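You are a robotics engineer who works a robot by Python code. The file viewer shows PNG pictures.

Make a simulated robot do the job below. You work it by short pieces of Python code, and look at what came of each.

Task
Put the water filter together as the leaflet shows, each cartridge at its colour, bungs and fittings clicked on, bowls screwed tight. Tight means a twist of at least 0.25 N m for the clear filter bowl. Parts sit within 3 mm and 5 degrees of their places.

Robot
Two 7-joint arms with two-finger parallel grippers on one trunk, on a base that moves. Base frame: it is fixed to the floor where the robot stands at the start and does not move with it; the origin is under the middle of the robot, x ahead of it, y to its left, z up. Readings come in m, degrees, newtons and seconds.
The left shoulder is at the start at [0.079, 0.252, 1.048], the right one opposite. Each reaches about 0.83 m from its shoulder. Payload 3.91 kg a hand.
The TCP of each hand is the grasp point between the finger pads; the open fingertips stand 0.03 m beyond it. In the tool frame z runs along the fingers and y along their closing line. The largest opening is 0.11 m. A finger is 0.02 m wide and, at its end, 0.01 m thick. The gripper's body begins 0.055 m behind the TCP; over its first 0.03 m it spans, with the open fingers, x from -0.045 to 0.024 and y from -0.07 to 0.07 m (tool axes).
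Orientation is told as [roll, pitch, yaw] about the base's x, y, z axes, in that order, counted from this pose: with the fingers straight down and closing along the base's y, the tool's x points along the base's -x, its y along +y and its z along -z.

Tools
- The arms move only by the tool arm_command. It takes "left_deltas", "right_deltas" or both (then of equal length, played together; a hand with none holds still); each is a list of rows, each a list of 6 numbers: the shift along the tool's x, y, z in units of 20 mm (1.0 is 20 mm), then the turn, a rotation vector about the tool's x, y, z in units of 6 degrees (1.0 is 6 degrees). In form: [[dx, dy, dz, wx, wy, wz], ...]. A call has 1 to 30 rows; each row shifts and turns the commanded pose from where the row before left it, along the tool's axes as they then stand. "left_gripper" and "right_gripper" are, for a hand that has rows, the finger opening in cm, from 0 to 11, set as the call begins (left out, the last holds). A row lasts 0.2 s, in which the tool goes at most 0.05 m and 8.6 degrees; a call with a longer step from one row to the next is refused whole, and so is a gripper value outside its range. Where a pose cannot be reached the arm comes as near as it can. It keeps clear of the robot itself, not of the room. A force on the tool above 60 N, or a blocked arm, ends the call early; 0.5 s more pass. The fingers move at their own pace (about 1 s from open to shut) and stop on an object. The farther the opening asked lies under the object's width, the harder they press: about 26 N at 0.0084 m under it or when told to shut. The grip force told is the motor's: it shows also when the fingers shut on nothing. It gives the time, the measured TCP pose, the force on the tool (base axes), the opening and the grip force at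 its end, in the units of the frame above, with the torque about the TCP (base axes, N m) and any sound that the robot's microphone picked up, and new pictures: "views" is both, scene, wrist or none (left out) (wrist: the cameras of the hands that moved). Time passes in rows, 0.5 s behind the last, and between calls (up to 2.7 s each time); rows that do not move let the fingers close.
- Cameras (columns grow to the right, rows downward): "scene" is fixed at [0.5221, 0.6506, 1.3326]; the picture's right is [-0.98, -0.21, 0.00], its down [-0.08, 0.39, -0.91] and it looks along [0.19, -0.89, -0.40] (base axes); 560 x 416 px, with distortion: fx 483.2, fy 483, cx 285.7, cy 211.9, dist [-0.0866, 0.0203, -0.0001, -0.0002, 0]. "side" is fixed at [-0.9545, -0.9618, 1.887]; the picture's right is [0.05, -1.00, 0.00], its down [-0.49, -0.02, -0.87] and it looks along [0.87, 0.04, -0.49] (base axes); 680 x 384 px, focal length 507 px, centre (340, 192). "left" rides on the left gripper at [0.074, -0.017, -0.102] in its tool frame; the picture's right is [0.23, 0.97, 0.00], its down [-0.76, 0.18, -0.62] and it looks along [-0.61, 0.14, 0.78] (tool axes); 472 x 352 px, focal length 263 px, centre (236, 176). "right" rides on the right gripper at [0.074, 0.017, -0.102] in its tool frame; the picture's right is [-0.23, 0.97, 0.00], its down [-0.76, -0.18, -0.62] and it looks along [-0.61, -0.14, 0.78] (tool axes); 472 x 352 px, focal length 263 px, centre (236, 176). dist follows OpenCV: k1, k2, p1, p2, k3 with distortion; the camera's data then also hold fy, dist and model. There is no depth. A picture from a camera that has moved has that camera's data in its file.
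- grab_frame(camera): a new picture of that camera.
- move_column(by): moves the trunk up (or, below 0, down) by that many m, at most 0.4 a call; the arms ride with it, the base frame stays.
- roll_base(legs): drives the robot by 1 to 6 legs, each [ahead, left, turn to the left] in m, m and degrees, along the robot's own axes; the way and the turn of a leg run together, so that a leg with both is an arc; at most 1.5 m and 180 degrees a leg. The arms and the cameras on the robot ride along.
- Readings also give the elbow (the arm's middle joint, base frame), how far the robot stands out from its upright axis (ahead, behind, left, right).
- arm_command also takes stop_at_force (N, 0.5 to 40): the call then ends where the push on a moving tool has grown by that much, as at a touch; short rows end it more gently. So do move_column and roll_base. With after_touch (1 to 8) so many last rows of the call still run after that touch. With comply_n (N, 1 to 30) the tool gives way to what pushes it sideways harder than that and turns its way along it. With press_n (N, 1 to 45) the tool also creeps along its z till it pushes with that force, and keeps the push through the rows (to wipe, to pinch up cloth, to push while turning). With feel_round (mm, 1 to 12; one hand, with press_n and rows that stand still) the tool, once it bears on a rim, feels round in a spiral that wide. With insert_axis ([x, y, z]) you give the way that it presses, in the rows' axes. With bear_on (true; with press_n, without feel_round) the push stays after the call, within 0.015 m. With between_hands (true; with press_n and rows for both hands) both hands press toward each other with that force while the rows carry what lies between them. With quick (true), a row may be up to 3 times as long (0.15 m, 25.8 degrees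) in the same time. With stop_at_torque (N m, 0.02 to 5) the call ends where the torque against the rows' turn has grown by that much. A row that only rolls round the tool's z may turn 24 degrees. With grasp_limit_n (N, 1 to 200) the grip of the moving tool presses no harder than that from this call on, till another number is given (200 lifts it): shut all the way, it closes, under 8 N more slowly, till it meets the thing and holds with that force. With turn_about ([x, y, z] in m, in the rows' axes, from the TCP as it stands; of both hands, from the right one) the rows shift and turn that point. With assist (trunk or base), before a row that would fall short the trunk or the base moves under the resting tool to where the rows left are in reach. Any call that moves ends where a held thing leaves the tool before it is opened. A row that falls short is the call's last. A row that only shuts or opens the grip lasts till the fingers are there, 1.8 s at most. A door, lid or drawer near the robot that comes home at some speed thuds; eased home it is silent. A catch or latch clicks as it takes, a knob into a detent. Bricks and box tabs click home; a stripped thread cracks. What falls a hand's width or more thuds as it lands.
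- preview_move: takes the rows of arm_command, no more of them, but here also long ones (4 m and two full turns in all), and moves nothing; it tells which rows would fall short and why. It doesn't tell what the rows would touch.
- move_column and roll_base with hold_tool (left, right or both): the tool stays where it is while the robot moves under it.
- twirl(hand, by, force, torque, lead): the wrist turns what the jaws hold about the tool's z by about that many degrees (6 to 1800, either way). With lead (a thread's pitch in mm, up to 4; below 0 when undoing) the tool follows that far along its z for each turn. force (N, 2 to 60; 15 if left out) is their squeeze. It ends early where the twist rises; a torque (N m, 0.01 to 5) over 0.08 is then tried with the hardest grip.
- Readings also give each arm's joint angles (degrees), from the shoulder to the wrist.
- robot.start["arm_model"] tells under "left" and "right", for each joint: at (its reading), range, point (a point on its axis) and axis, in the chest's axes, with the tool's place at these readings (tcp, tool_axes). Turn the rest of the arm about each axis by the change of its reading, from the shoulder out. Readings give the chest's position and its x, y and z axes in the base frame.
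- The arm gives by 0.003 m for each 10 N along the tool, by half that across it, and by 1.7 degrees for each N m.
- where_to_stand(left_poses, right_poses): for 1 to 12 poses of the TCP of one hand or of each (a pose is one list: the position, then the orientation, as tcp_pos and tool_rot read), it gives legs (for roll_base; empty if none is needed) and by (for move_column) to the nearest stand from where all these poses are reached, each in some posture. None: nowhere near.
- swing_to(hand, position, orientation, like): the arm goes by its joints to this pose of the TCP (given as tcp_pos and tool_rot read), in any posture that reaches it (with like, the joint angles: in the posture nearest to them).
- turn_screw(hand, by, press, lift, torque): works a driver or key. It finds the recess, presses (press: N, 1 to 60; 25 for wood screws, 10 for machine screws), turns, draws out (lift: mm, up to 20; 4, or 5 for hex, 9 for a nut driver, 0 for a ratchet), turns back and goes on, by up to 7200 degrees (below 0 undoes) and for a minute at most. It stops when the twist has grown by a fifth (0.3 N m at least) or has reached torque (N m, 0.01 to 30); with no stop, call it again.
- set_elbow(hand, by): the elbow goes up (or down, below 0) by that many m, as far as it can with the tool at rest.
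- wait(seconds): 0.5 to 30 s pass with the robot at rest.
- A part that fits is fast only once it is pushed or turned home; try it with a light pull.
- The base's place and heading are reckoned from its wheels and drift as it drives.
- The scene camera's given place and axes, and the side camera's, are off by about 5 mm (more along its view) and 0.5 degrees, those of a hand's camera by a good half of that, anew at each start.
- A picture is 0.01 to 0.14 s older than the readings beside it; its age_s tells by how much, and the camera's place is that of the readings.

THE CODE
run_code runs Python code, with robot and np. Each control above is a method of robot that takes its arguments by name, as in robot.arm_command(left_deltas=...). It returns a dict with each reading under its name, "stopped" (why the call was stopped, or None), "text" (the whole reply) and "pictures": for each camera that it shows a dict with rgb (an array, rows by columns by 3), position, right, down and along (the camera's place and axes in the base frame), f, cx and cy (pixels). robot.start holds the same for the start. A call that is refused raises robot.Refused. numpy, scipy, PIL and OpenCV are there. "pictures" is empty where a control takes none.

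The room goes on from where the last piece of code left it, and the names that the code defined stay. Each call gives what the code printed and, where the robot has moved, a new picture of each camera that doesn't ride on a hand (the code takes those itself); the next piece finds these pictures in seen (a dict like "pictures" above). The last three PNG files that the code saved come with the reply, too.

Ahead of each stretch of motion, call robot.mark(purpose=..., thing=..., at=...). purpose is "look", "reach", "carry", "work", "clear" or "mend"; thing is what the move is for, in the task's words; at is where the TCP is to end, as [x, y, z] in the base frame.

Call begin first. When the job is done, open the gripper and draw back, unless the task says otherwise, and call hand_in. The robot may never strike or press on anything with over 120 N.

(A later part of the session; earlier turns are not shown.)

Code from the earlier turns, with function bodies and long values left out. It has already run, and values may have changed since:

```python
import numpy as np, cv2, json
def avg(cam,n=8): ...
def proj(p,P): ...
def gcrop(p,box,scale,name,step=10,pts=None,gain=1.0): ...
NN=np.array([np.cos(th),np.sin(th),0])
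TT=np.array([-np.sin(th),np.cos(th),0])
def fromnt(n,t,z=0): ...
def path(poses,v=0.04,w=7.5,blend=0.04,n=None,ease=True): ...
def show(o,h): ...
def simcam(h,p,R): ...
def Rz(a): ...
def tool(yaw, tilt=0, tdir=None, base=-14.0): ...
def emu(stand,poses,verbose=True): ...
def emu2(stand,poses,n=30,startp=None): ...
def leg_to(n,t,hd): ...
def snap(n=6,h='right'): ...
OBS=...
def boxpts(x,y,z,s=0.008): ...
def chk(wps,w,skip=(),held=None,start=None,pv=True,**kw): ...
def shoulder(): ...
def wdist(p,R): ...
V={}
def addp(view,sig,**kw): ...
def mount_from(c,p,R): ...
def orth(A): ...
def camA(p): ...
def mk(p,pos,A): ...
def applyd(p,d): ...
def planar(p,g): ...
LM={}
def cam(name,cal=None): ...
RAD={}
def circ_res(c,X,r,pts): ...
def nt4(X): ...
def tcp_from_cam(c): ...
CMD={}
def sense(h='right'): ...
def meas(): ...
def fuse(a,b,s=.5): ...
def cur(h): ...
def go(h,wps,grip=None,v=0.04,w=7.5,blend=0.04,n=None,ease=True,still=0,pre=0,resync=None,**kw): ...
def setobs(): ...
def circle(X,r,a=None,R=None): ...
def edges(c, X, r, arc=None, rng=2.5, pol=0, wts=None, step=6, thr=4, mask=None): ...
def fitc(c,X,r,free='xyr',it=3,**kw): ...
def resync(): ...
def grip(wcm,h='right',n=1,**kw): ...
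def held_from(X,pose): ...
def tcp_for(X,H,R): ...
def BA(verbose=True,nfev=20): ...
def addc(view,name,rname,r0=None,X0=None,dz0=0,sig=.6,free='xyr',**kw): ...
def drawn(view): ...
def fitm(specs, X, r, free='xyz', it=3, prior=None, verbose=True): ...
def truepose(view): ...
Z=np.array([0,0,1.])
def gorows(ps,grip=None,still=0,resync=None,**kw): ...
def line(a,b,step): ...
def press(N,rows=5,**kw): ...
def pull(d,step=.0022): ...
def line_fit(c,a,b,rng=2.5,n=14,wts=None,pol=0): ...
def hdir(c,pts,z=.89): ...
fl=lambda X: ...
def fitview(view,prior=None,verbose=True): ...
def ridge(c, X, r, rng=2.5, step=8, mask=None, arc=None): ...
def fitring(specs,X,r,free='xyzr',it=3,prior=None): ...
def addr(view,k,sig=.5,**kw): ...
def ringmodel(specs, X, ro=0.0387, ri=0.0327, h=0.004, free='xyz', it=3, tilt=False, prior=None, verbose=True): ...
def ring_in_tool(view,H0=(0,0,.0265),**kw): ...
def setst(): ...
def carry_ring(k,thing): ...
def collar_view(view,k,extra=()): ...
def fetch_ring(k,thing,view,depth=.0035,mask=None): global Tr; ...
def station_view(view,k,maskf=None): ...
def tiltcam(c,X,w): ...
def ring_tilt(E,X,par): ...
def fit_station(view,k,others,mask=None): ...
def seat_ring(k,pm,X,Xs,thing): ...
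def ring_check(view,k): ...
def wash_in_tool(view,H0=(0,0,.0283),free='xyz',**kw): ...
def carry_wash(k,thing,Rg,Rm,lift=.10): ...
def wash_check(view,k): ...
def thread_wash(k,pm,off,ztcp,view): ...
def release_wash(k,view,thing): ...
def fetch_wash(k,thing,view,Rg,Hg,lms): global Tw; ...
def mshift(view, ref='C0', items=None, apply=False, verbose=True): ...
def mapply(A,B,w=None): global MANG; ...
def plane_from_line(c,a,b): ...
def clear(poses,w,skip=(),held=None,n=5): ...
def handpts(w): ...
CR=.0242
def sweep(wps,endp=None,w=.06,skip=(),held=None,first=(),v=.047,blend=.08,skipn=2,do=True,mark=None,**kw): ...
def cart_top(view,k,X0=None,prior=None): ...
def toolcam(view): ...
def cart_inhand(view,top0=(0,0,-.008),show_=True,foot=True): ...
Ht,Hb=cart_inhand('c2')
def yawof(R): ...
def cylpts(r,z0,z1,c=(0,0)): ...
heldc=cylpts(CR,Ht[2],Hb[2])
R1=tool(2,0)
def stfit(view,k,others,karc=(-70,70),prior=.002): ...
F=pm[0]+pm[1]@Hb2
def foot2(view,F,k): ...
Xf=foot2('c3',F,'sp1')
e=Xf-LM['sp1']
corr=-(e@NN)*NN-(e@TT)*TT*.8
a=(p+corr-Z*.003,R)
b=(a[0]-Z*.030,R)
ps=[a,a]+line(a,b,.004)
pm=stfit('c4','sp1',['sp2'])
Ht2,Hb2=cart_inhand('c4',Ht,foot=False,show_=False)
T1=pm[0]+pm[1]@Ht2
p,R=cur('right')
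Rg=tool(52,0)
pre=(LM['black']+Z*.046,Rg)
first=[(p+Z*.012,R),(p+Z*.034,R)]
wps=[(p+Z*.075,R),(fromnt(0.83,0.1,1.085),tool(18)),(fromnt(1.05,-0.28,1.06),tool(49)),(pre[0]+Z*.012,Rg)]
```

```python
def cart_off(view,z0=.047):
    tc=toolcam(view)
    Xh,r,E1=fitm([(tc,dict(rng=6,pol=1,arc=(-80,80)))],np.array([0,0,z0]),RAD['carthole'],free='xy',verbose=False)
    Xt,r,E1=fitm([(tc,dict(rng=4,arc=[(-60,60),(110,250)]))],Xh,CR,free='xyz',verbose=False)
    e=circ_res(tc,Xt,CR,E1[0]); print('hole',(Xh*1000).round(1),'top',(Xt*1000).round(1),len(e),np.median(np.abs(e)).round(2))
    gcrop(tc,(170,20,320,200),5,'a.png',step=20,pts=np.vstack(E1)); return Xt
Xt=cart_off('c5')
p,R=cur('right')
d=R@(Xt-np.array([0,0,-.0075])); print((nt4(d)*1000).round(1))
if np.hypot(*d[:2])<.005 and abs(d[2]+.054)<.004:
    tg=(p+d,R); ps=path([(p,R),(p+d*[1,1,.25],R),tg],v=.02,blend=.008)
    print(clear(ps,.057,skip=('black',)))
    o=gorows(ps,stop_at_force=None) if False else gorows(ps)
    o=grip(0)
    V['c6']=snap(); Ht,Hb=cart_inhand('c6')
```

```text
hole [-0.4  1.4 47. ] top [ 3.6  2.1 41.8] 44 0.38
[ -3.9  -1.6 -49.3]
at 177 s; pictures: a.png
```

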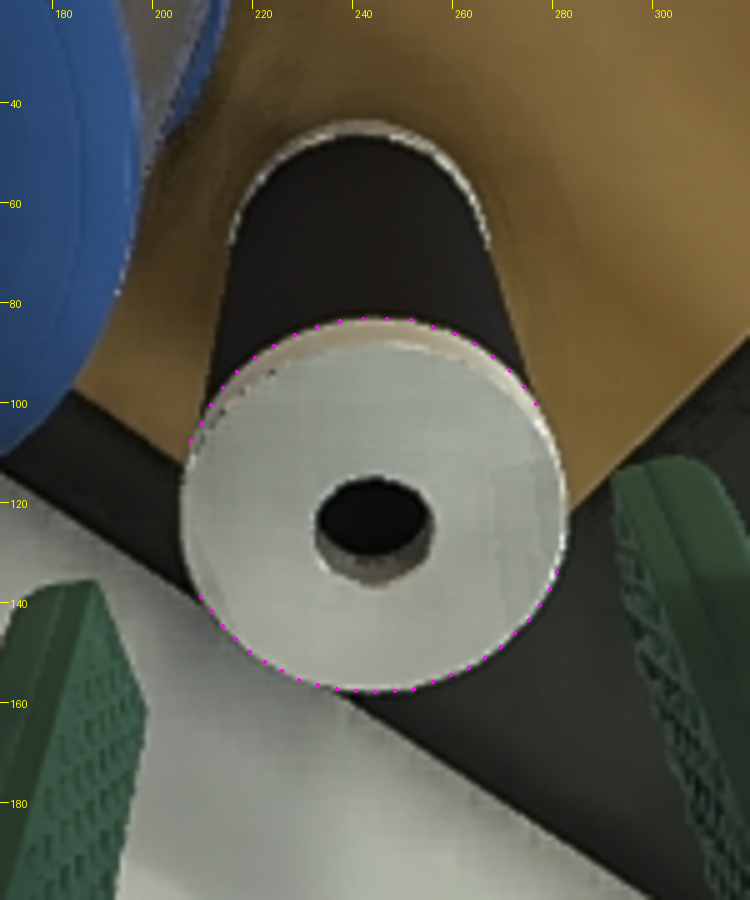

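```python
def cart_off(view,z0=.047):
    tc=toolcam(view)
    Xh,r,E1=fitm([(tc,dict(rng=6,pol=1,arc=(-80,80)))],np.array([0,0,z0]),RAD['carthole'],free='xy',verbose=False)
    Xt,r,E2=fitm([(tc,dict(rng=2.5,arc=(100,260)))],Xh,CR,free='xy',verbose=False)
    print('hole',(Xh*1000).round(1),'top',(Xt*1000).round(1)); return (Xh+Xt)/2
Xt=cart_off('c5',.0475)
p,R=cur('right')
d=R@(Xt-np.array([0,0,-.007])); print((nt4(d)*1000).round(1))
if np.hypot(*d[:2])<.005:
    tg=(p+d,R); ps=path([(p,R),(p+d*[1,1,.25],R),tg],v=.02,blend=.008)
    print(clear(ps,.057,skip=('black',)))
    o=gorows(ps)
    o=grip(0)
    V['c6']=snap(); Ht,Hb=cart_inhand('c6')
```

```text
hole [-0.7  1.3 47.5] top [-0.6  1.5 47.5]
[ -0.7   1.3 -54.5]
[(('body', 'wall'), 0.0126), (('finger', 'bowlA'), 0.0149), (('wrist', 'wall'), 0.0152), (('body', 'bowlAk'), 0.019), (('body', 'bowlA'), 0.019)]
right t 178.1 pos [0.9722, -0.5881, 0.9603] rot [0.0, -0.1, 37.8] F [0.5, -0.3, 0.2] T [-0.02, -0.04, 0.02] w 0.0575 gf 0.1 q [96.1, 90.4, -76.3, 74.8, 91.2, -86.3, -26.6] stopped: None
  >> right joints allow a turn about the tool's z of: [190.0, -140.0]
  rows 4 read-cmd [-1.7 -1.   1.6] [ 0.08 -0.1  -0.21] nt [ 1.0847 -0.3352  0.9606]
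right t 179.0 pos [0.9722, -0.5881, 0.9603] rot [0.1, -0.2, 37.8] F [0.0, -0.5, 0.1] T [0.03, -0.02, 0.01] w 0.0481 gf 25.8 q [96.1, 90.4, -76.3, 74.7, 91.2, -86.3, -26.7] stopped: None
  >> right joints allow a turn about the tool's z of: [190.0, -140.0]
top [-1.9 -0.1 -6.3] 40 0.15
foot [ -4.   -1.  103.2] 21 0.1
at 179 s; pictures: scene, side, a.png
```

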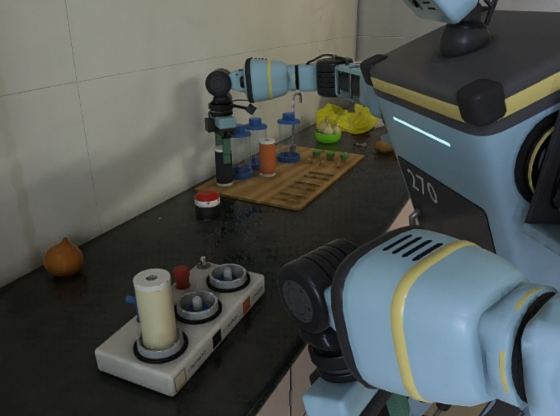

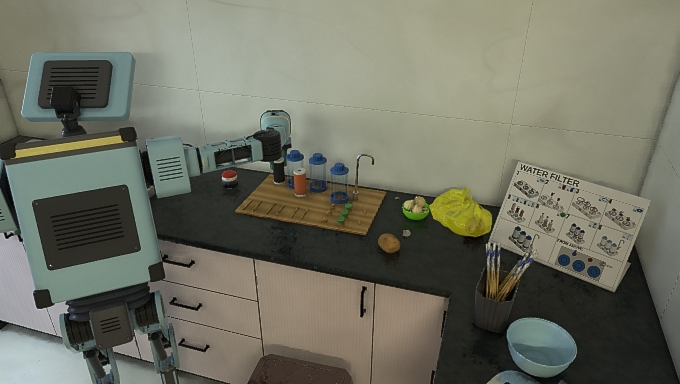

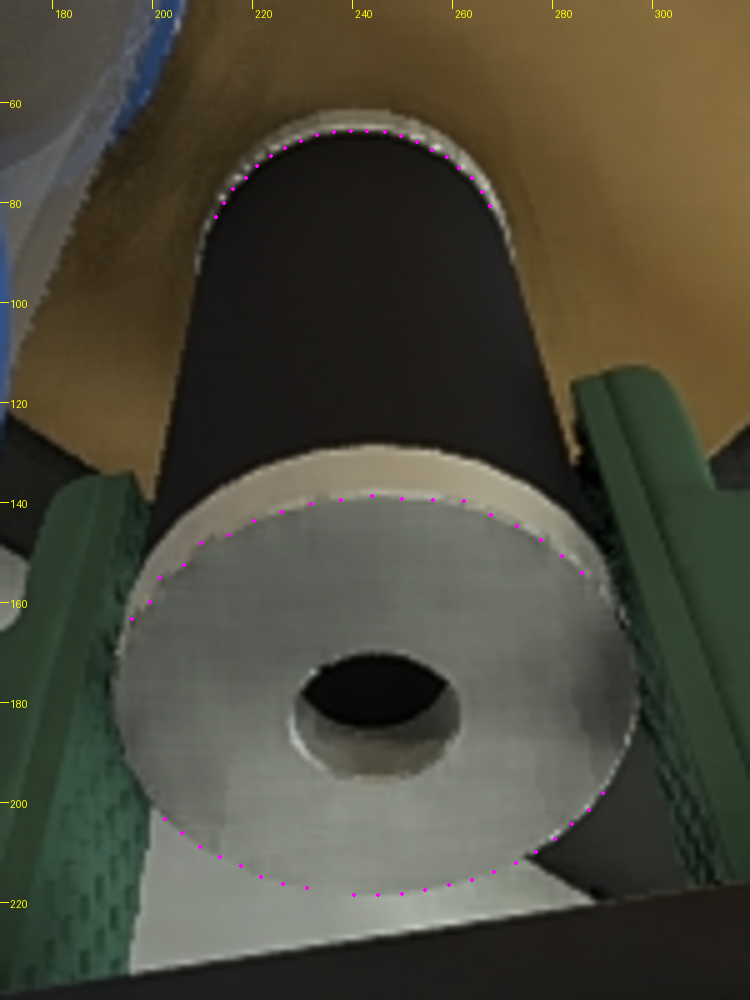

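```python
CH=.108
def cart_inhand(view,top0=(-.001,0,-.007),show_=True,foot=True):
    tc=toolcam(view)
    Xt,r,E1=fitm([(tc,dict(rng=4,arc=[(-55,55),(125,235)]))],np.array(top0),CR,free='xyz',verbose=False)
    Xt,r,E1=fitm([(tc,dict(rng=2,arc=[(-65,65),(115,245)]))],Xt,CR,free='xyz',verbose=False)
    e=circ_res(tc,Xt,CR,E1[0]); print('top',(Xt*1000).round(1),len(e),np.median(np.abs(e)).round(2))
    Xb=Xt+[0,0,CH]; E2=[np.zeros((0,2))]
    if foot:
        Xb,r,E2=fitm([(tc,dict(rng=3,arc=(-60,60),pol=-1))],Xb,CR,free='xy',verbose=False)
        e=circ_res(tc,Xb,CR,E2[0]); print('foot',(Xb*1000).round(1),len(e),np.median(np.abs(e)).round(2))
    if show_: gcrop(tc,(170,40,320,240),5,'a.png',step=20,pts=np.vstack(E1+E2))
    return Xt,Xb
Ht,Hb=cart_inhand('c6',show_=False)
OBS.pop('black',None)
R1=tool(5,0)
endp=(tcp_for(LM['sp2']+Z*.008,Hb,R1)-NN*.002,R1); print(nt4(endp[0]))
p0=cur('right')
first=[(p0[0]+Z*.010,Rg)]
wps=[(fromnt(1.065,-0.30,1.01),Rg),(fromnt(0.98,-0.17,1.05),tool(40)),(fromnt(0.77,0.19,1.06),tool(8)),(endp[0]+Z*.012,R1)]
o=sweep(wps,endp,w=.048,held=heldc,first=first,blend=.07,mark=('carry','black cartridge',endp[0]-Z*.027))
V['c7']=snap(); V['C_c7']=avg('scene',10)
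gcrop(cam('c7'),(0,0,472,352),2,'a.png',step=40)
gcrop(cam('C_c7'),(110,180,290,380),5,'b.png',step=20)
```

```text
top [-1.9 -0.1 -6.3] 40 0.15
foot [ -0.7  -0.3 101.7] 20 0.07
[0.7443 0.2554 1.0245]
clear [(('held', 's2'), 0.0073), (('body', 'wall'), 0.0242), (('held', 'redm'), 0.0255), (('wrist', 'wall'), 0.0267), (('finger', 'bowlA'), 0.0281)]
20 every row is in reach
right t 183.3 pos [0.7838, 0.0678, 1.0241] rot [0.2, -0.3, -8.8] F [-0.1, 0.6, -1.7] T [-0.01, 0.0, 0.02] w 0.0481 gf 26.0 q [113.4, 15.2, -82.9, 89.0, 89.6, -97.1, 109.4] stopped: None
  >> right joints allow a turn about the tool's z of: [60.0, -280.0]
  rows 20 read-cmd [ 0.   0.1 -0.5] [ 0.17 -0.36  0.2 ] nt [0.7443 0.2555 1.0241]
at 183 s; pictures: scene, side, a.png, b.png
```

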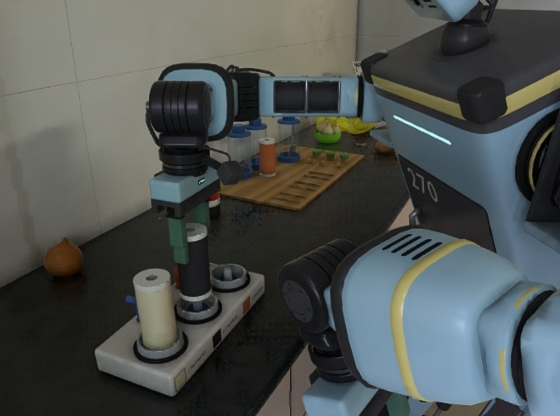

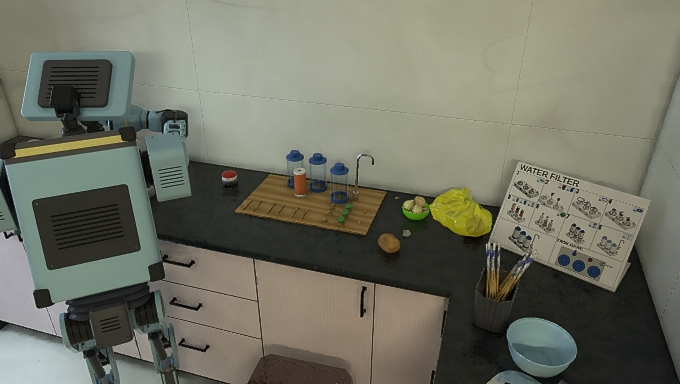

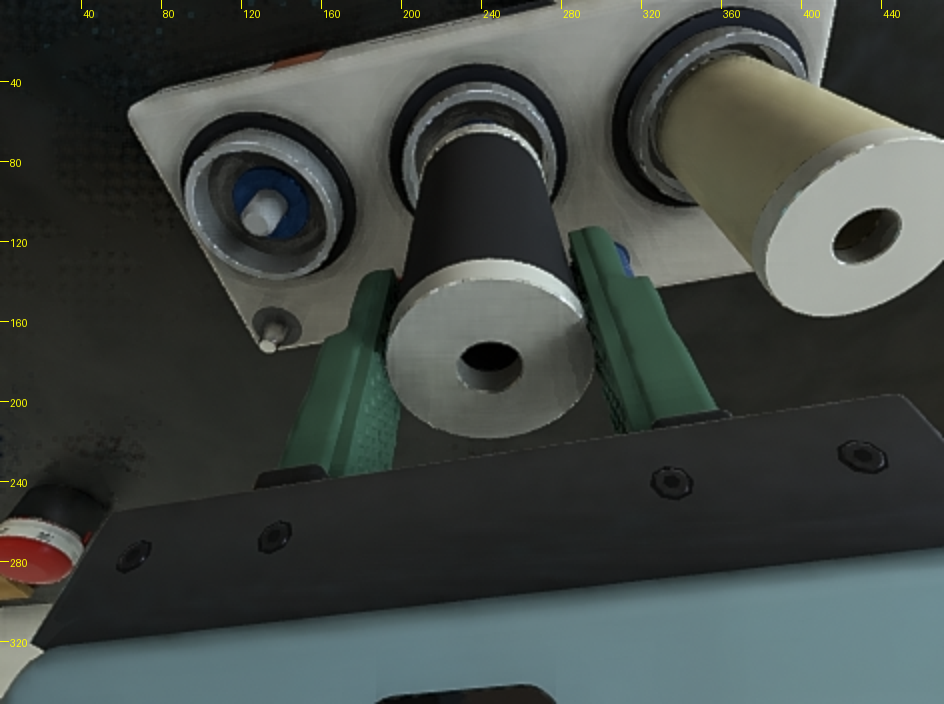

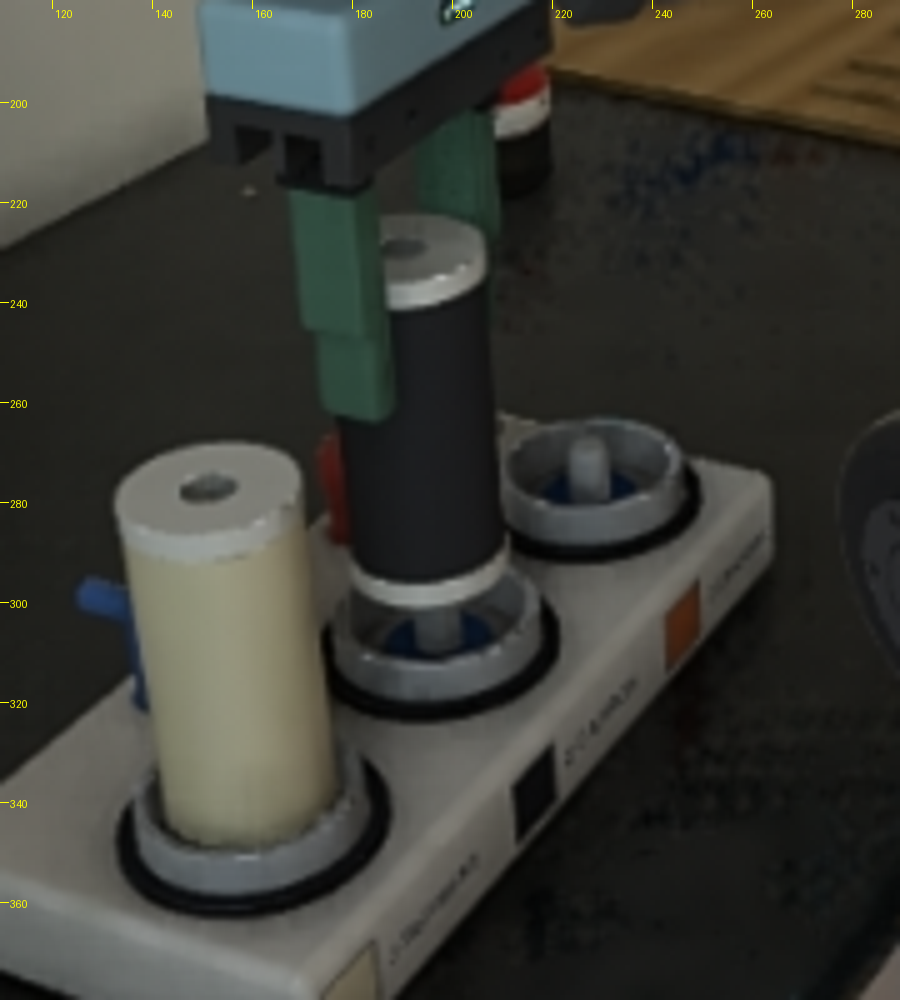

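```python
pm=stfit('c7','sp2',['sp3'])
Ht2,Hb2=cart_inhand('c7',Ht,show_=False)
F=pm[0]+pm[1]@Hb2; print('foot',nt4(F),'err',(nt4(F-LM['sp2'])*1000).round(1))
Xf=foot2('c7',F,'sp2')
def lower_cart(Xf,k):
    e=Xf-LM[k]; e[2]=0
    p,R=cur('right')
    corr=-(e@NN)*NN-(e@TT)*TT*.8
    a=(p+corr-Z*.003,R); b=(a[0]-Z*.030,R)
    ps=[a]+([a] if np.linalg.norm(e)>.0015 else [])+line(a,b,.005)
    return gorows(ps,stop_at_force=4)
if np.linalg.norm((Xf-F)[:2])<.0015 and np.linalg.norm((Xf-LM['sp2'])[:2])<.004:
    o=lower_cart(Xf,'sp2')
    V['c8']=snap(); V['C_c8']=avg('scene',10)
    gcrop(cam('c8'),(150,0,350,240),4,'a.png',step=20)
    gcrop(cam('C_c8'),(110,200,290,380),5,'b.png',step=20)
```

```text
c7 sp3 coli|dcol [0.7514 0.1577 0.9073] r 0.02835 rms 0.12 24 / 24
c7 sp3 sptop [0.7512 0.1578 0.9149] r 0.00487 rms 0.23 26 / 26
c7 sp2 coli|dcol [0.7455 0.255  0.9073] r 0.02835 rms 0.19 23 / 24
c7 true tcp [0.7456 0.2557 1.025 ] [ 0.22 -0.43 -8.77] d [ 0.3  1.4 -0.  -1.1  0.3 -0.4] rms 0.35
c7 sp3 coli|dcol [0.7531 0.1577 0.9073] r 0.02835 rms 0.12 24 / 24
c7 sp3 sptop [0.7529 0.1578 0.9149] r 0.00487 rms 0.23 26 / 26
c7 sp2 coli|dcol [0.747  0.2552 0.9073] r 0.02835 rms 0.18 23 / 24
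c7 true tcp [0.7456 0.2557 1.025 ] [ 0.22 -0.43 -8.77] d [ 0.3  1.4 -0.  -1.1  0.3 -0.4] rms 0.35
top [-1.9 -0.2 -6.5] 43 0.18
foot [ -0.6  -0.3 101.5] 21 0.07
foot [0.7469 0.2559 0.9235] err [-0.1  0.7  8.6]
  fit [0.7467 0.256  0.9246] r 0.0242 [(27, 0.05), (18, 0.04)]
joint foot err [-0.4  0.8  9.7]
right t 185.3 pos [0.7848, 0.0668, 0.9982] rot [0.2, -0.3, -8.8] F [-0.3, 0.7, 0.4] T [0.08, -0.05, -0.05] w 0.0481 gf 26.0 q [112.3, 15.7, -85.2, 89.9, 88.4, -94.4, 109.6] stopped: stopped in row 7 (right hand): the force on the tool changed by as much as was asked; the commanded pose now lies on the row's line, as far along as the tool got
  >> right joints allow a turn about the tool's z of: [60.0, -280.0]
  >> stopped in row 7 (right hand): the force on the tool changed by as much as was asked; the commanded pose now lies on the row's line, as far along as the tool got
  rows 7 read-cmd [ 0.2 -0.5  6.7] [ 0.18 -0.3   0.15] nt [0.7449 0.2543 0.9982]
at 185 s; pictures: scene, side, a.png, b.png
```

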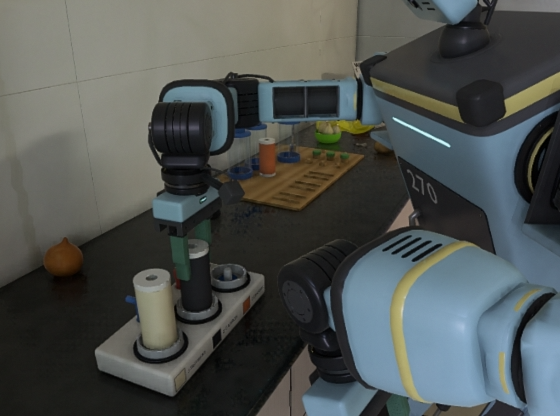

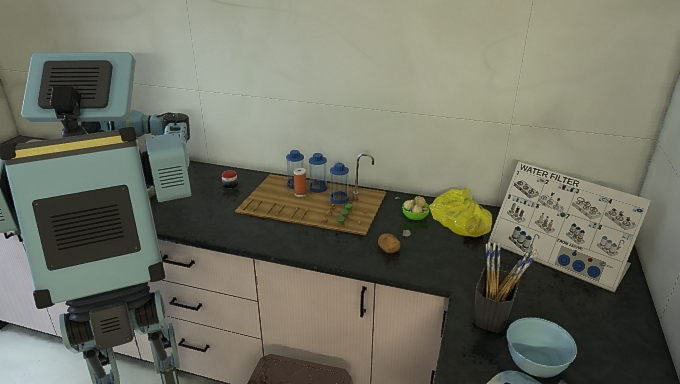

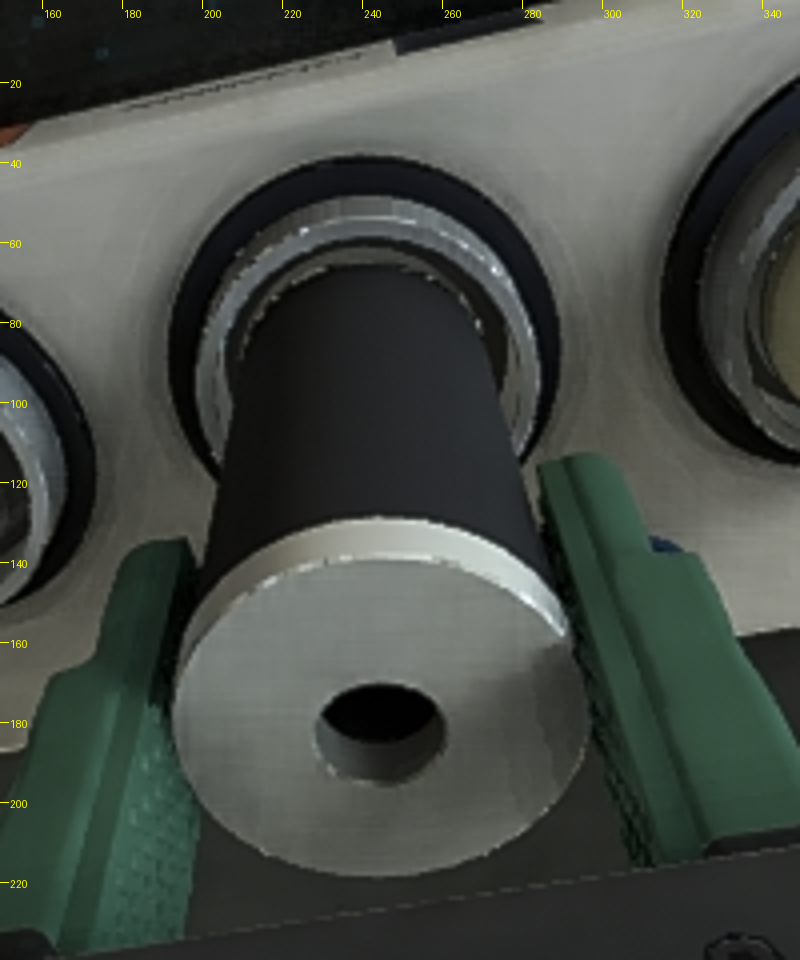

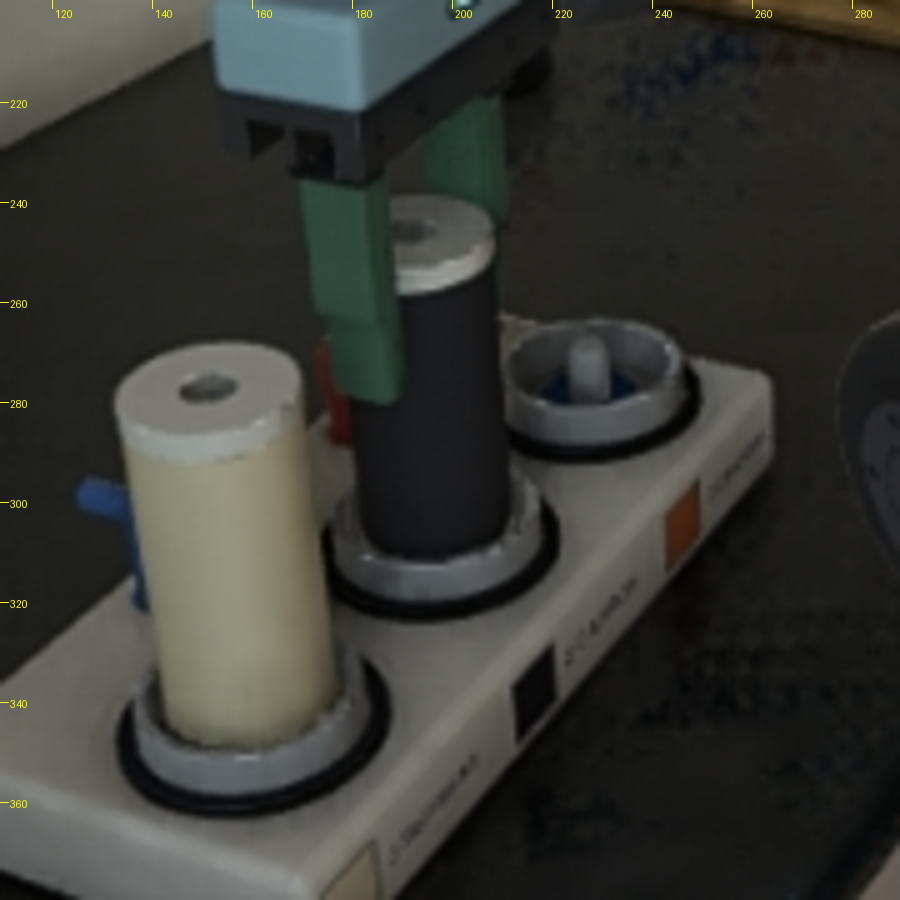

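```python
OBS['c2']=(*nt4(LM['sp2'])[:2],.025,1.005)
for yaw,tilt,dz in [(0,0,-.002),(0,0,-.007),(3,10,-.005),(3,14,-.005),(-5,0,0.),(5,0,0.)]:
    R=tool(yaw,tilt); p=LM['orange']+Z*dz
    print(yaw,tilt,dz,wdist(p,R).round(3),clear([(p+Z*dz,R) for dz in (0,.02,.04,.06)],.057,skip=('orange',),n=4))
c=cam('C_now'); V['C_now2']=avg('scene',8); V['S_now2']=avg('side',8)
pts=np.vstack([circle(LM['orange'],CR,np.arange(0,360,30))])
gcrop(cam('S_now2'),(270,130,370,220),8,'a.png',pts=proj(cam('S_now2'),pts))
```

```text
0 0 -0.002 0.524 [(('body', 'bowlAk'), 0.0065), (('body', 'bowlBk'), 0.008), (('finger', 'bowlA'), 0.0184), (('finger', 'bowlB'), 0.0206)]
0 0 -0.007 0.524 [(('body', 'bowlAk'), 0.0015), (('body', 'bowlBk'), 0.0049), (('finger', 'bowlA'), 0.0184), (('body', 'bowlA'), 0.0205)]
3 10 -0.005 0.497 [(('body', 'bowlAk'), 0.0158), (('finger', 'bowlB'), 0.0163), (('finger', 'bowlA'), 0.0165), (('body', 'bowlBk'), 0.0171)]
3 14 -0.005 0.486 [(('finger', 'bowlA'), 0.0145), (('finger', 'bowlB'), 0.0145), (('body', 'bowlAk'), 0.0208), (('body', 'bowlBk'), 0.0217)]
-5 0 0.0 0.524 [(('body', 'bowlAk'), 0.0085), (('body', 'bowlBk'), 0.0103), (('finger', 'bowlA'), 0.0144), (('finger', 'bowlB'), 0.0244)]
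5 0 0.0 0.524 [(('body', 'bowlAk'), 0.0088), (('body', 'bowlBk'), 0.01), (('finger', 'bowlB'), 0.0169), (('finger', 'bowlA'), 0.022)]
at 185 s; pictures: a.png
```

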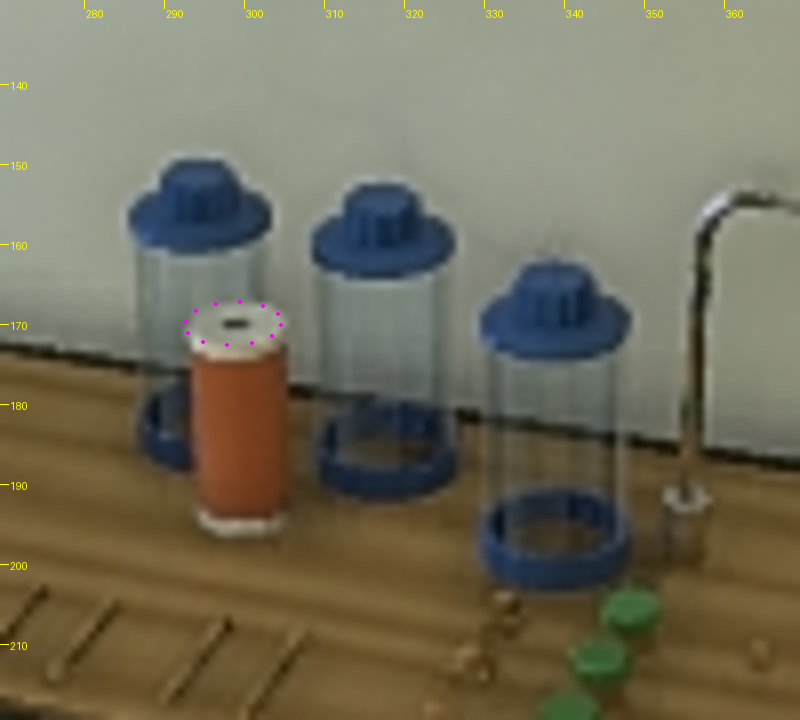

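```python
p,R=cur('right')
robot.mark(purpose='clear',thing='black cartridge',at=fl(p+Z*.05))
o=grip(5.7)
Rg=tool(2,10)
pre=(LM['orange']+Z*.048-NN*.003,Rg)
first=[(p+Z*.012,R),(p+Z*.034,R)]
wps=[(p+Z*.075,R),(fromnt(0.86,-0.05,1.085),tool(4,3)),(fromnt(0.985,-0.43,1.06),Rg),(pre[0]+Z*.012,Rg)]
o=sweep(wps,pre,w=.057,first=first,blend=.05,skipn=1,mark=('reach','orange cartridge',LM['orange']-Z*.005))
V['c9']=snap()
gcrop(cam('c9'),(0,0,472,352),2,'a.png',step=40)
def levelcam(view,R=None):
    tc=toolcam(view); R=V[view]['R'] if R is None else R
    c=dict(tc)
    for k in('position','right','down','along'): c[k]=R@tc[k]
    return c
def cart_off(view,z0=.047):
    tc=levelcam(view)
    Xh,r,E1=fitm([(tc,dict(rng=7,pol=1,arc=(-80,80)))],np.array([0,0,-z0])+NN*.003,RAD['carthole'],free='xy',verbose=False)
    Xt,r,E2=fitm([(tc,dict(rng=2.5,arc=(100,260)))],Xh,CR,free='xy',verbose=False)
    print('hole',(nt4(Xh)*1000).round(1),'top',(nt4(Xt)*1000).round(1)); gcrop(tc,(170,20,320,200),5,'b.png',step=20,pts=np.vstack(E1+E2)); return (Xh+Xt)/2
Xt=cart_off('c9',meas()[0][2]-.9662)
```

```text
right t 185.9 pos [0.7822, 0.0651, 0.9986] rot [0.3, -0.5, -9.3] F [-0.4, 0.1, -0.5] T [0.0, -0.01, -0.01] w 0.0575 gf 0.1 q [112.3, 16.0, -85.2, 90.3, 88.4, -94.4, 110.3] stopped: None
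  >> right joints allow a turn about the tool's z of: [60.0, -280.0]
clear [(('finger', 'c2'), 0.0149), (('finger', 'orange'), 0.0151), (('finger', 'bowlA'), 0.0188), (('finger', 'bowlB'), 0.0197), (('finger', 'c1'), 0.0376)]
23 every row is in reach
right t 191.0 pos [0.8695, -0.6912, 1.0148] rot [0.0, -10.3, -11.8] F [0.4, -0.3, -0.2] T [0.03, -0.01, -0.01] w 0.0575 gf 0.2 q [119.9, 115.0, -87.7, 90.4, 84.8, -88.3, 13.6] stopped: None
  >> right joints allow a turn about the tool's z of: [160.0, -180.0]
  rows 23 read-cmd [-0.5 -0.6 -0.5] [-0.11 -0.28  0.19] nt [ 1.011  -0.4616  1.0151]
hole [  3.9  -0.3 -48.6] top [  4.4  -0.4 -48.6]
at 191 s; pictures: scene, side, a.png, b.png
```

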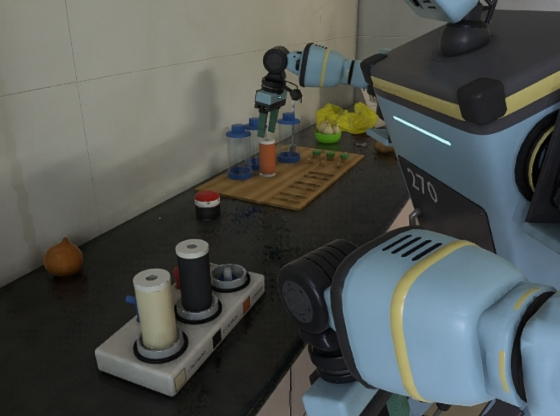

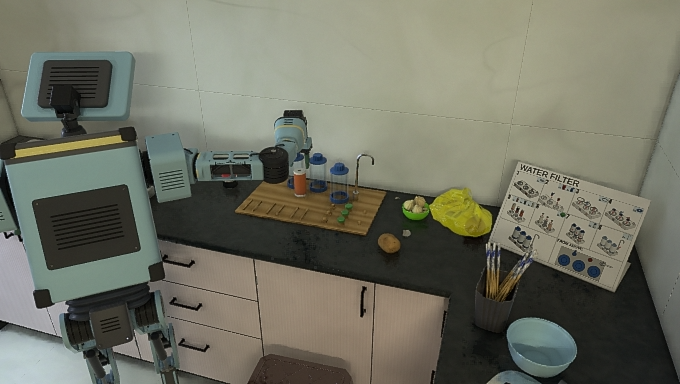

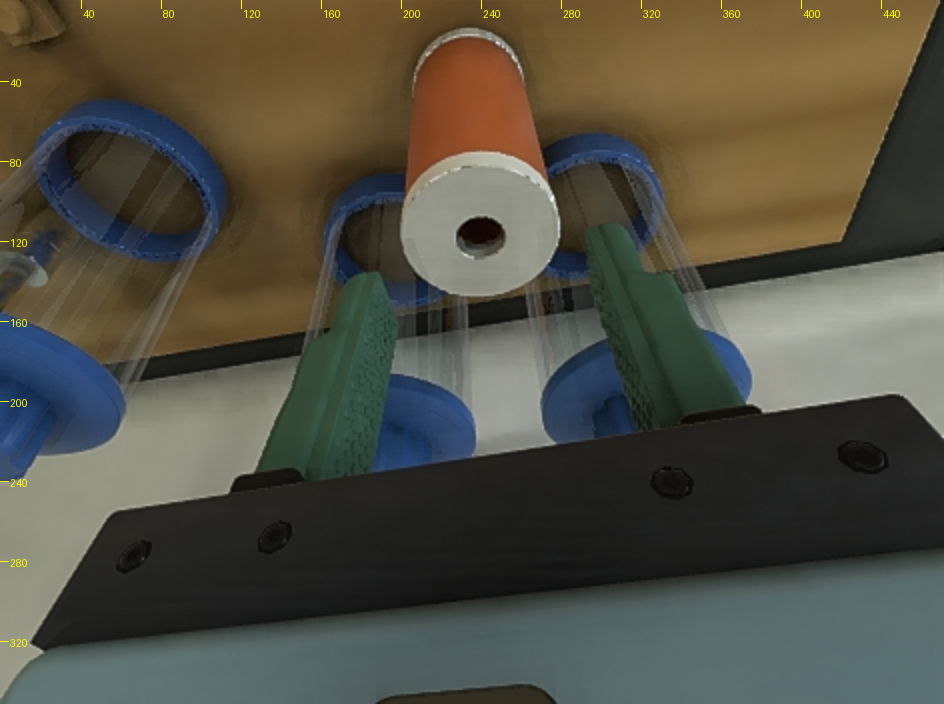

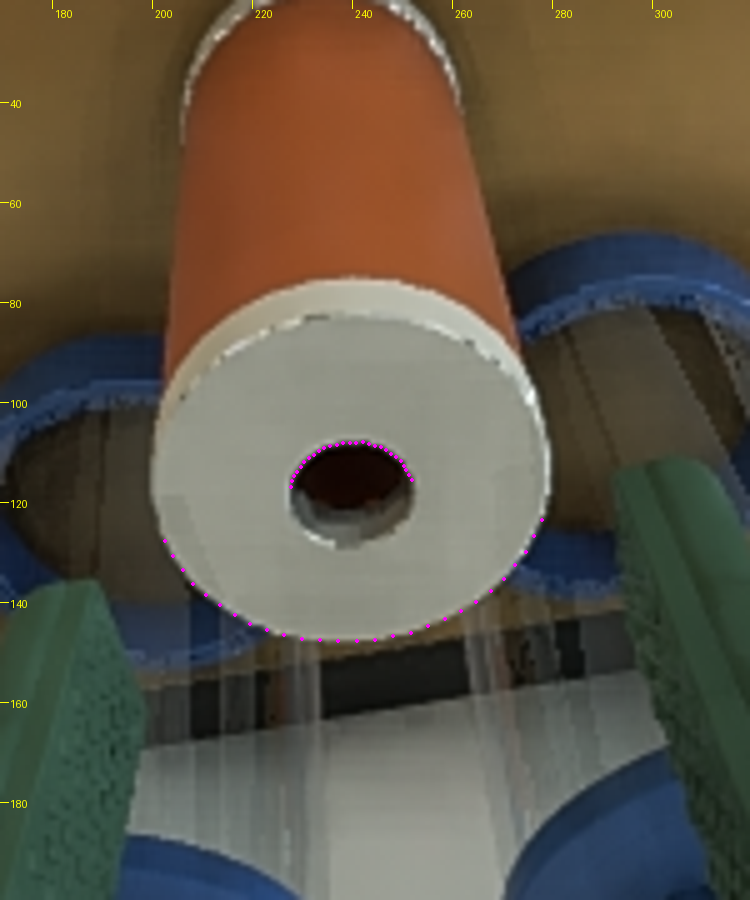

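```python
p,R=cur('right')
d=Xt-Z*.005-NN*.003; print((nt4(d)*1000).round(1))
tg=(p+d,R); ps=path([(p,R),tg],v=.02)
print(clear(ps,.057,skip=('orange',)))
o=gorows(ps); o=grip(0)
V['c10']=snap()
def cart_inhand(view,top0,show_=True,foot=True):
    R=V[view]['R']; tc=levelcam(view)
    Xt,r,E1=fitm([(tc,dict(rng=4,arc=[(-55,55),(125,235)]))],R@np.array(top0),CR,free='xyz',verbose=False)
    Xt,r,E1=fitm([(tc,dict(rng=2,arc=[(-65,65),(115,245)]))],Xt,CR,free='xyz',verbose=False)
    e=circ_res(tc,Xt,CR,E1[0]); print('top',(nt4(Xt)*1000).round(1),len(e),np.median(np.abs(e)).round(2))
    Xb=Xt-Z*CH; E2=[np.zeros((0,2))]
    if foot:
        Xb,r,E2=fitm([(tc,dict(rng=3,arc=(-60,60),pol=-1))],Xb,CR,free='xy',verbose=False)
        e=circ_res(tc,Xb,CR,E2[0]); print('foot',(nt4(Xb)*1000).round(1),len(e),np.median(np.abs(e)).round(2))
    if show_: gcrop(tc,(170,20,320,240),4.5,'a.png',step=20,pts=np.vstack(E1+E2))
    return R.T@Xt,R.T@Xb
Ht,Hb=cart_inhand('c10',Rg.T@(NN*.003+Z*.005))
```

```text
[  1.1  -0.3 -53.6]
[(('body', 'bowlAk'), 0.0163), (('finger', 'bowlA'), 0.0177), (('body', 'bowlBk'), 0.018), (('finger', 'bowlB'), 0.0186), (('body', 'bowlA'), 0.0283)]
right t 192.1 pos [0.8696, -0.6934, 0.9602] rot [0.1, -10.3, -11.8] F [0.6, -0.2, -0.4] T [0.02, -0.01, 0.0] w 0.0575 gf 0.0 q [118.6, 115.5, -96.1, 90.2, 85.3, -78.6, 13.8] stopped: None
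  >> right joints allow a turn about the tool's z of: [160.0, -180.0]
  rows 4 read-cmd [-1.2 -1.6 -1.6] [ 0.01 -0.3   0.14] nt [ 1.0115 -0.4628  0.9604]
right t 193.0 pos [0.8694, -0.6933, 0.9603] rot [0.0, -10.4, -11.8] F [-0.4, 1.0, 0.1] T [-0.03, 0.0, -0.01] w 0.0482 gf 25.9 q [118.5, 115.5, -96.1, 90.3, 85.2, -78.6, 13.9] stopped: None
  >> right joints allow a turn about the tool's z of: [160.0, -180.0]
top [ 5.4 -0.1  4.4] 42 0.1
foot [ 3.200e+00  1.000e-01 -1.036e+02] 21 0.08
at 193 s; pictures: scene, side, a.png
```

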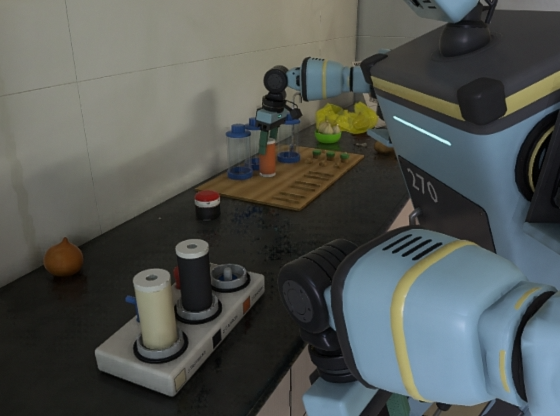

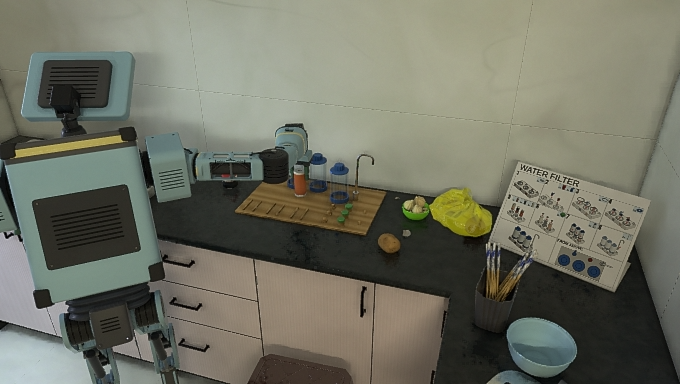

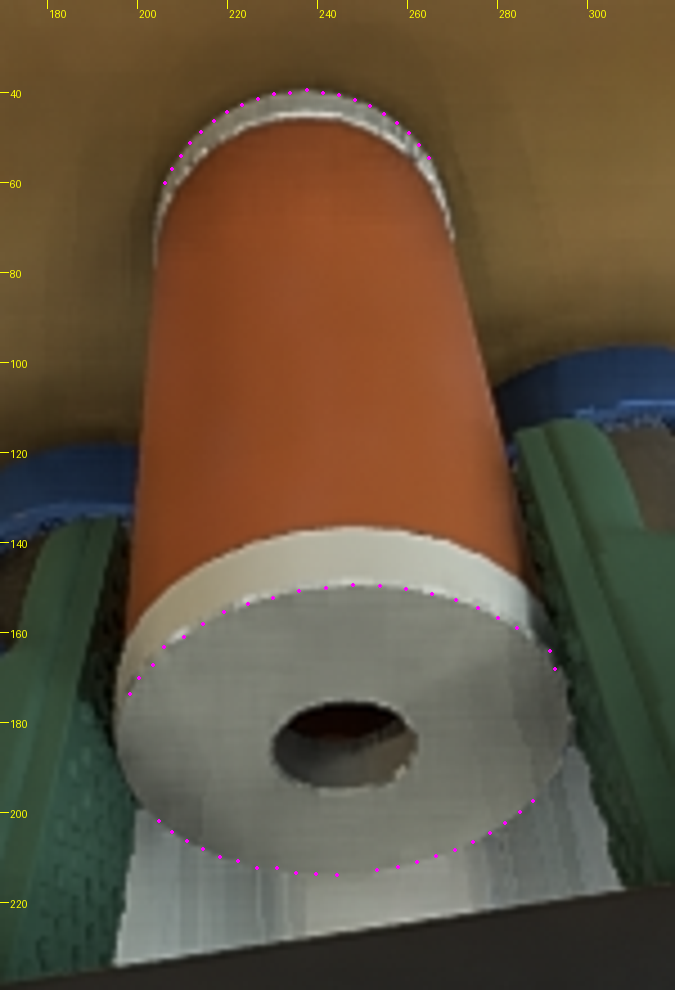

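```python
OBS.pop('orange',None)
heldc=np.vstack([circle(Rg@Ht*(1-s)+Rg@Hb*s,CR,np.arange(0,360,20)) for s in np.linspace(0,1,8)])@Rg
R1=tool(2,10)
endp=(tcp_for(LM['sp3']+Z*.007,Hb,R1)-NN*.0015,R1); print(nt4(endp[0]))
p0=cur('right')
first=[(p0[0]+Z*.010,Rg)]
wps=[(fromnt(0.985,-0.45,1.01),Rg),(fromnt(0.91,-0.33,1.05),Rg),(fromnt(0.85,-0.10,1.06),Rg),(fromnt(0.76,0.11,1.06),R1),(endp[0]+Z*.012,R1)]
o=sweep(wps,endp,w=.048,held=heldc,first=first,blend=.07,mark=('carry','orange cartridge',endp[0]-Z*.027))
if o:
    V['c11']=snap(); V['C_c11']=avg('scene',10)
    gcrop(cam('c11'),(0,0,472,352),2,'a.png',step=40)
    gcrop(cam('C_c11'),(120,160,300,360),5,'b.png',step=20)
```

```text
[0.7484 0.1576 1.0255]
clear [(('held', 's3'), 0.007), (('held', 'bowlA'), 0.0278), (('finger', 'c2'), 0.0327), (('finger', 'bowlA'), 0.0346), (('held', 'board'), 0.0347)]
20 every row is in reach
right t 197.4 pos [0.7642, -0.0253, 1.0249] rot [0.0, -10.4, -11.8] F [-0.9, -0.2, -2.7] T [-0.01, 0.0, 0.03] w 0.0482 gf 25.9 q [119.7, 28.4, -88.9, 114.5, 88.0, -97.3, 124.2] stopped: None
  >> right joints allow a turn about the tool's z of: [50.0, -290.0]
  rows 20 read-cmd [-0.7  1.9  0.1] [-0.09 -0.39  0.16] nt [0.7477 0.1596 1.0256]
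at 197 s; pictures: scene, side, a.png, b.png
```

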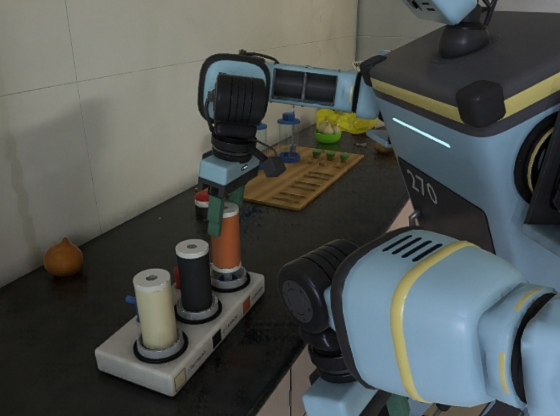

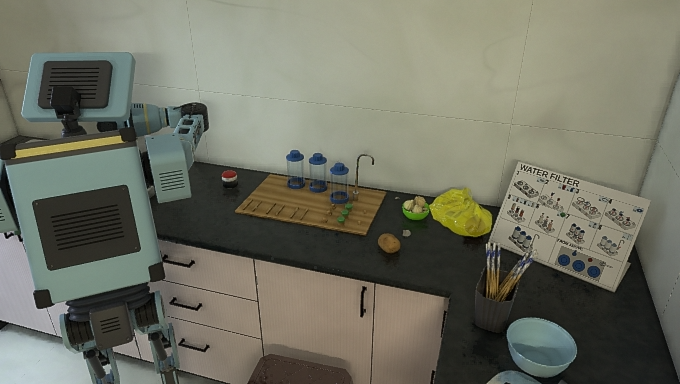

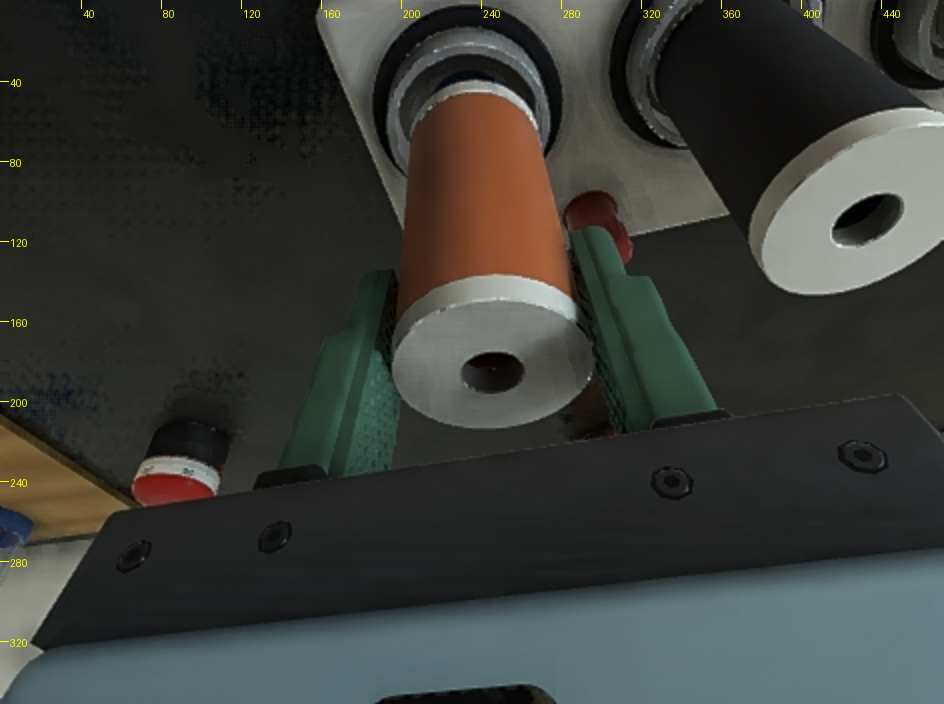

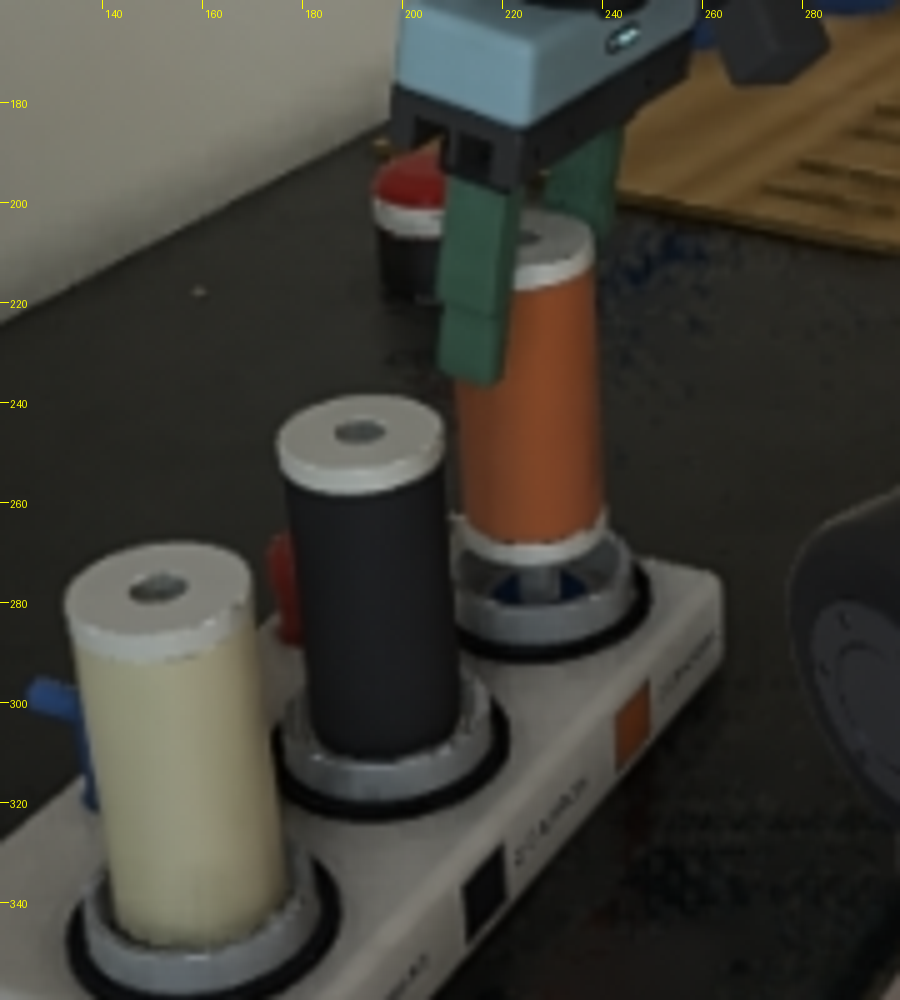

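```python
pm=stfit('c11','sp3',[],karc=(-80,80),prior=.0015)
Ht2,Hb2=cart_inhand('c11',Ht,show_=False)
F=pm[0]+pm[1]@Hb2; print('foot',nt4(F),'err',(nt4(F-LM['sp3'])*1000).round(1))
Xf=foot2('c11',F,'sp3')
if np.linalg.norm((Xf-F)[:2])<.0015 and np.linalg.norm((Xf-LM['sp3'])[:2])<.0045:
    o=lower_cart(Xf,'sp3')
    V['c12']=snap(); V['C_c12']=avg('scene',10)
    gcrop(cam('c12'),(150,0,350,240),4,'a.png',step=20)
    gcrop(cam('C_c12'),(120,180,300,360),5,'b.png',step=20)
```

```text
c11 sp3 coli|dcol [0.7528 0.1563 0.9073] r 0.02835 rms 0.17 24 / 25
c11 true tcp [0.7483 0.1592 1.0261] [  0.02 -10.41 -11.87] d [ 0.4  0.2  0.4 -0.2  0.5  0.3] rms 0.37
c11 sp3 coli|dcol [0.753  0.1577 0.9073] r 0.02835 rms 0.16 24 / 27
c11 true tcp [0.7483 0.1592 1.0261] [  0.02 -10.41 -11.87] d [ 0.4  0.2  0.4 -0.2  0.5  0.3] rms 0.37
top [ 5.2 -0.1  4.7] 40 0.08
foot [   3.     0.2 -103.3] 21 0.06
foot [0.752  0.1595 0.9229] err [-1.   1.8  8. ]
  fit [0.7523 0.1595 0.9221] r 0.0242 [(27, 0.05), (21, 0.06)]
joint foot err [-0.8  1.7  7.2]
right t 199.6 pos [0.764, -0.0297, 0.9987] rot [0.1, -10.3, -11.8] F [0.2, 1.1, -2.0] T [0.06, 0.0, 0.0] w 0.0482 gf 26.4 q [117.0, 29.0, -90.5, 115.3, 84.7, -95.7, 124.6] stopped: stopped in row 8 (right hand): the force on the tool changed by as much as was asked; the commanded pose now lies on the row's line, as far along as the tool got
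  >> right joints allow a turn about the tool's z of: [50.0, -290.0]
  >> stopped in row 8 (right hand): the force on the tool changed by as much as was asked; the commanded pose now lies on the row's line, as far along as the tool got
  rows 8 read-cmd [-0.2  0.1  6.8] [-0.   -0.29  0.16] nt [0.749  0.1563 0.9993]
at 200 s; pictures: scene, side, a.png, b.png
```

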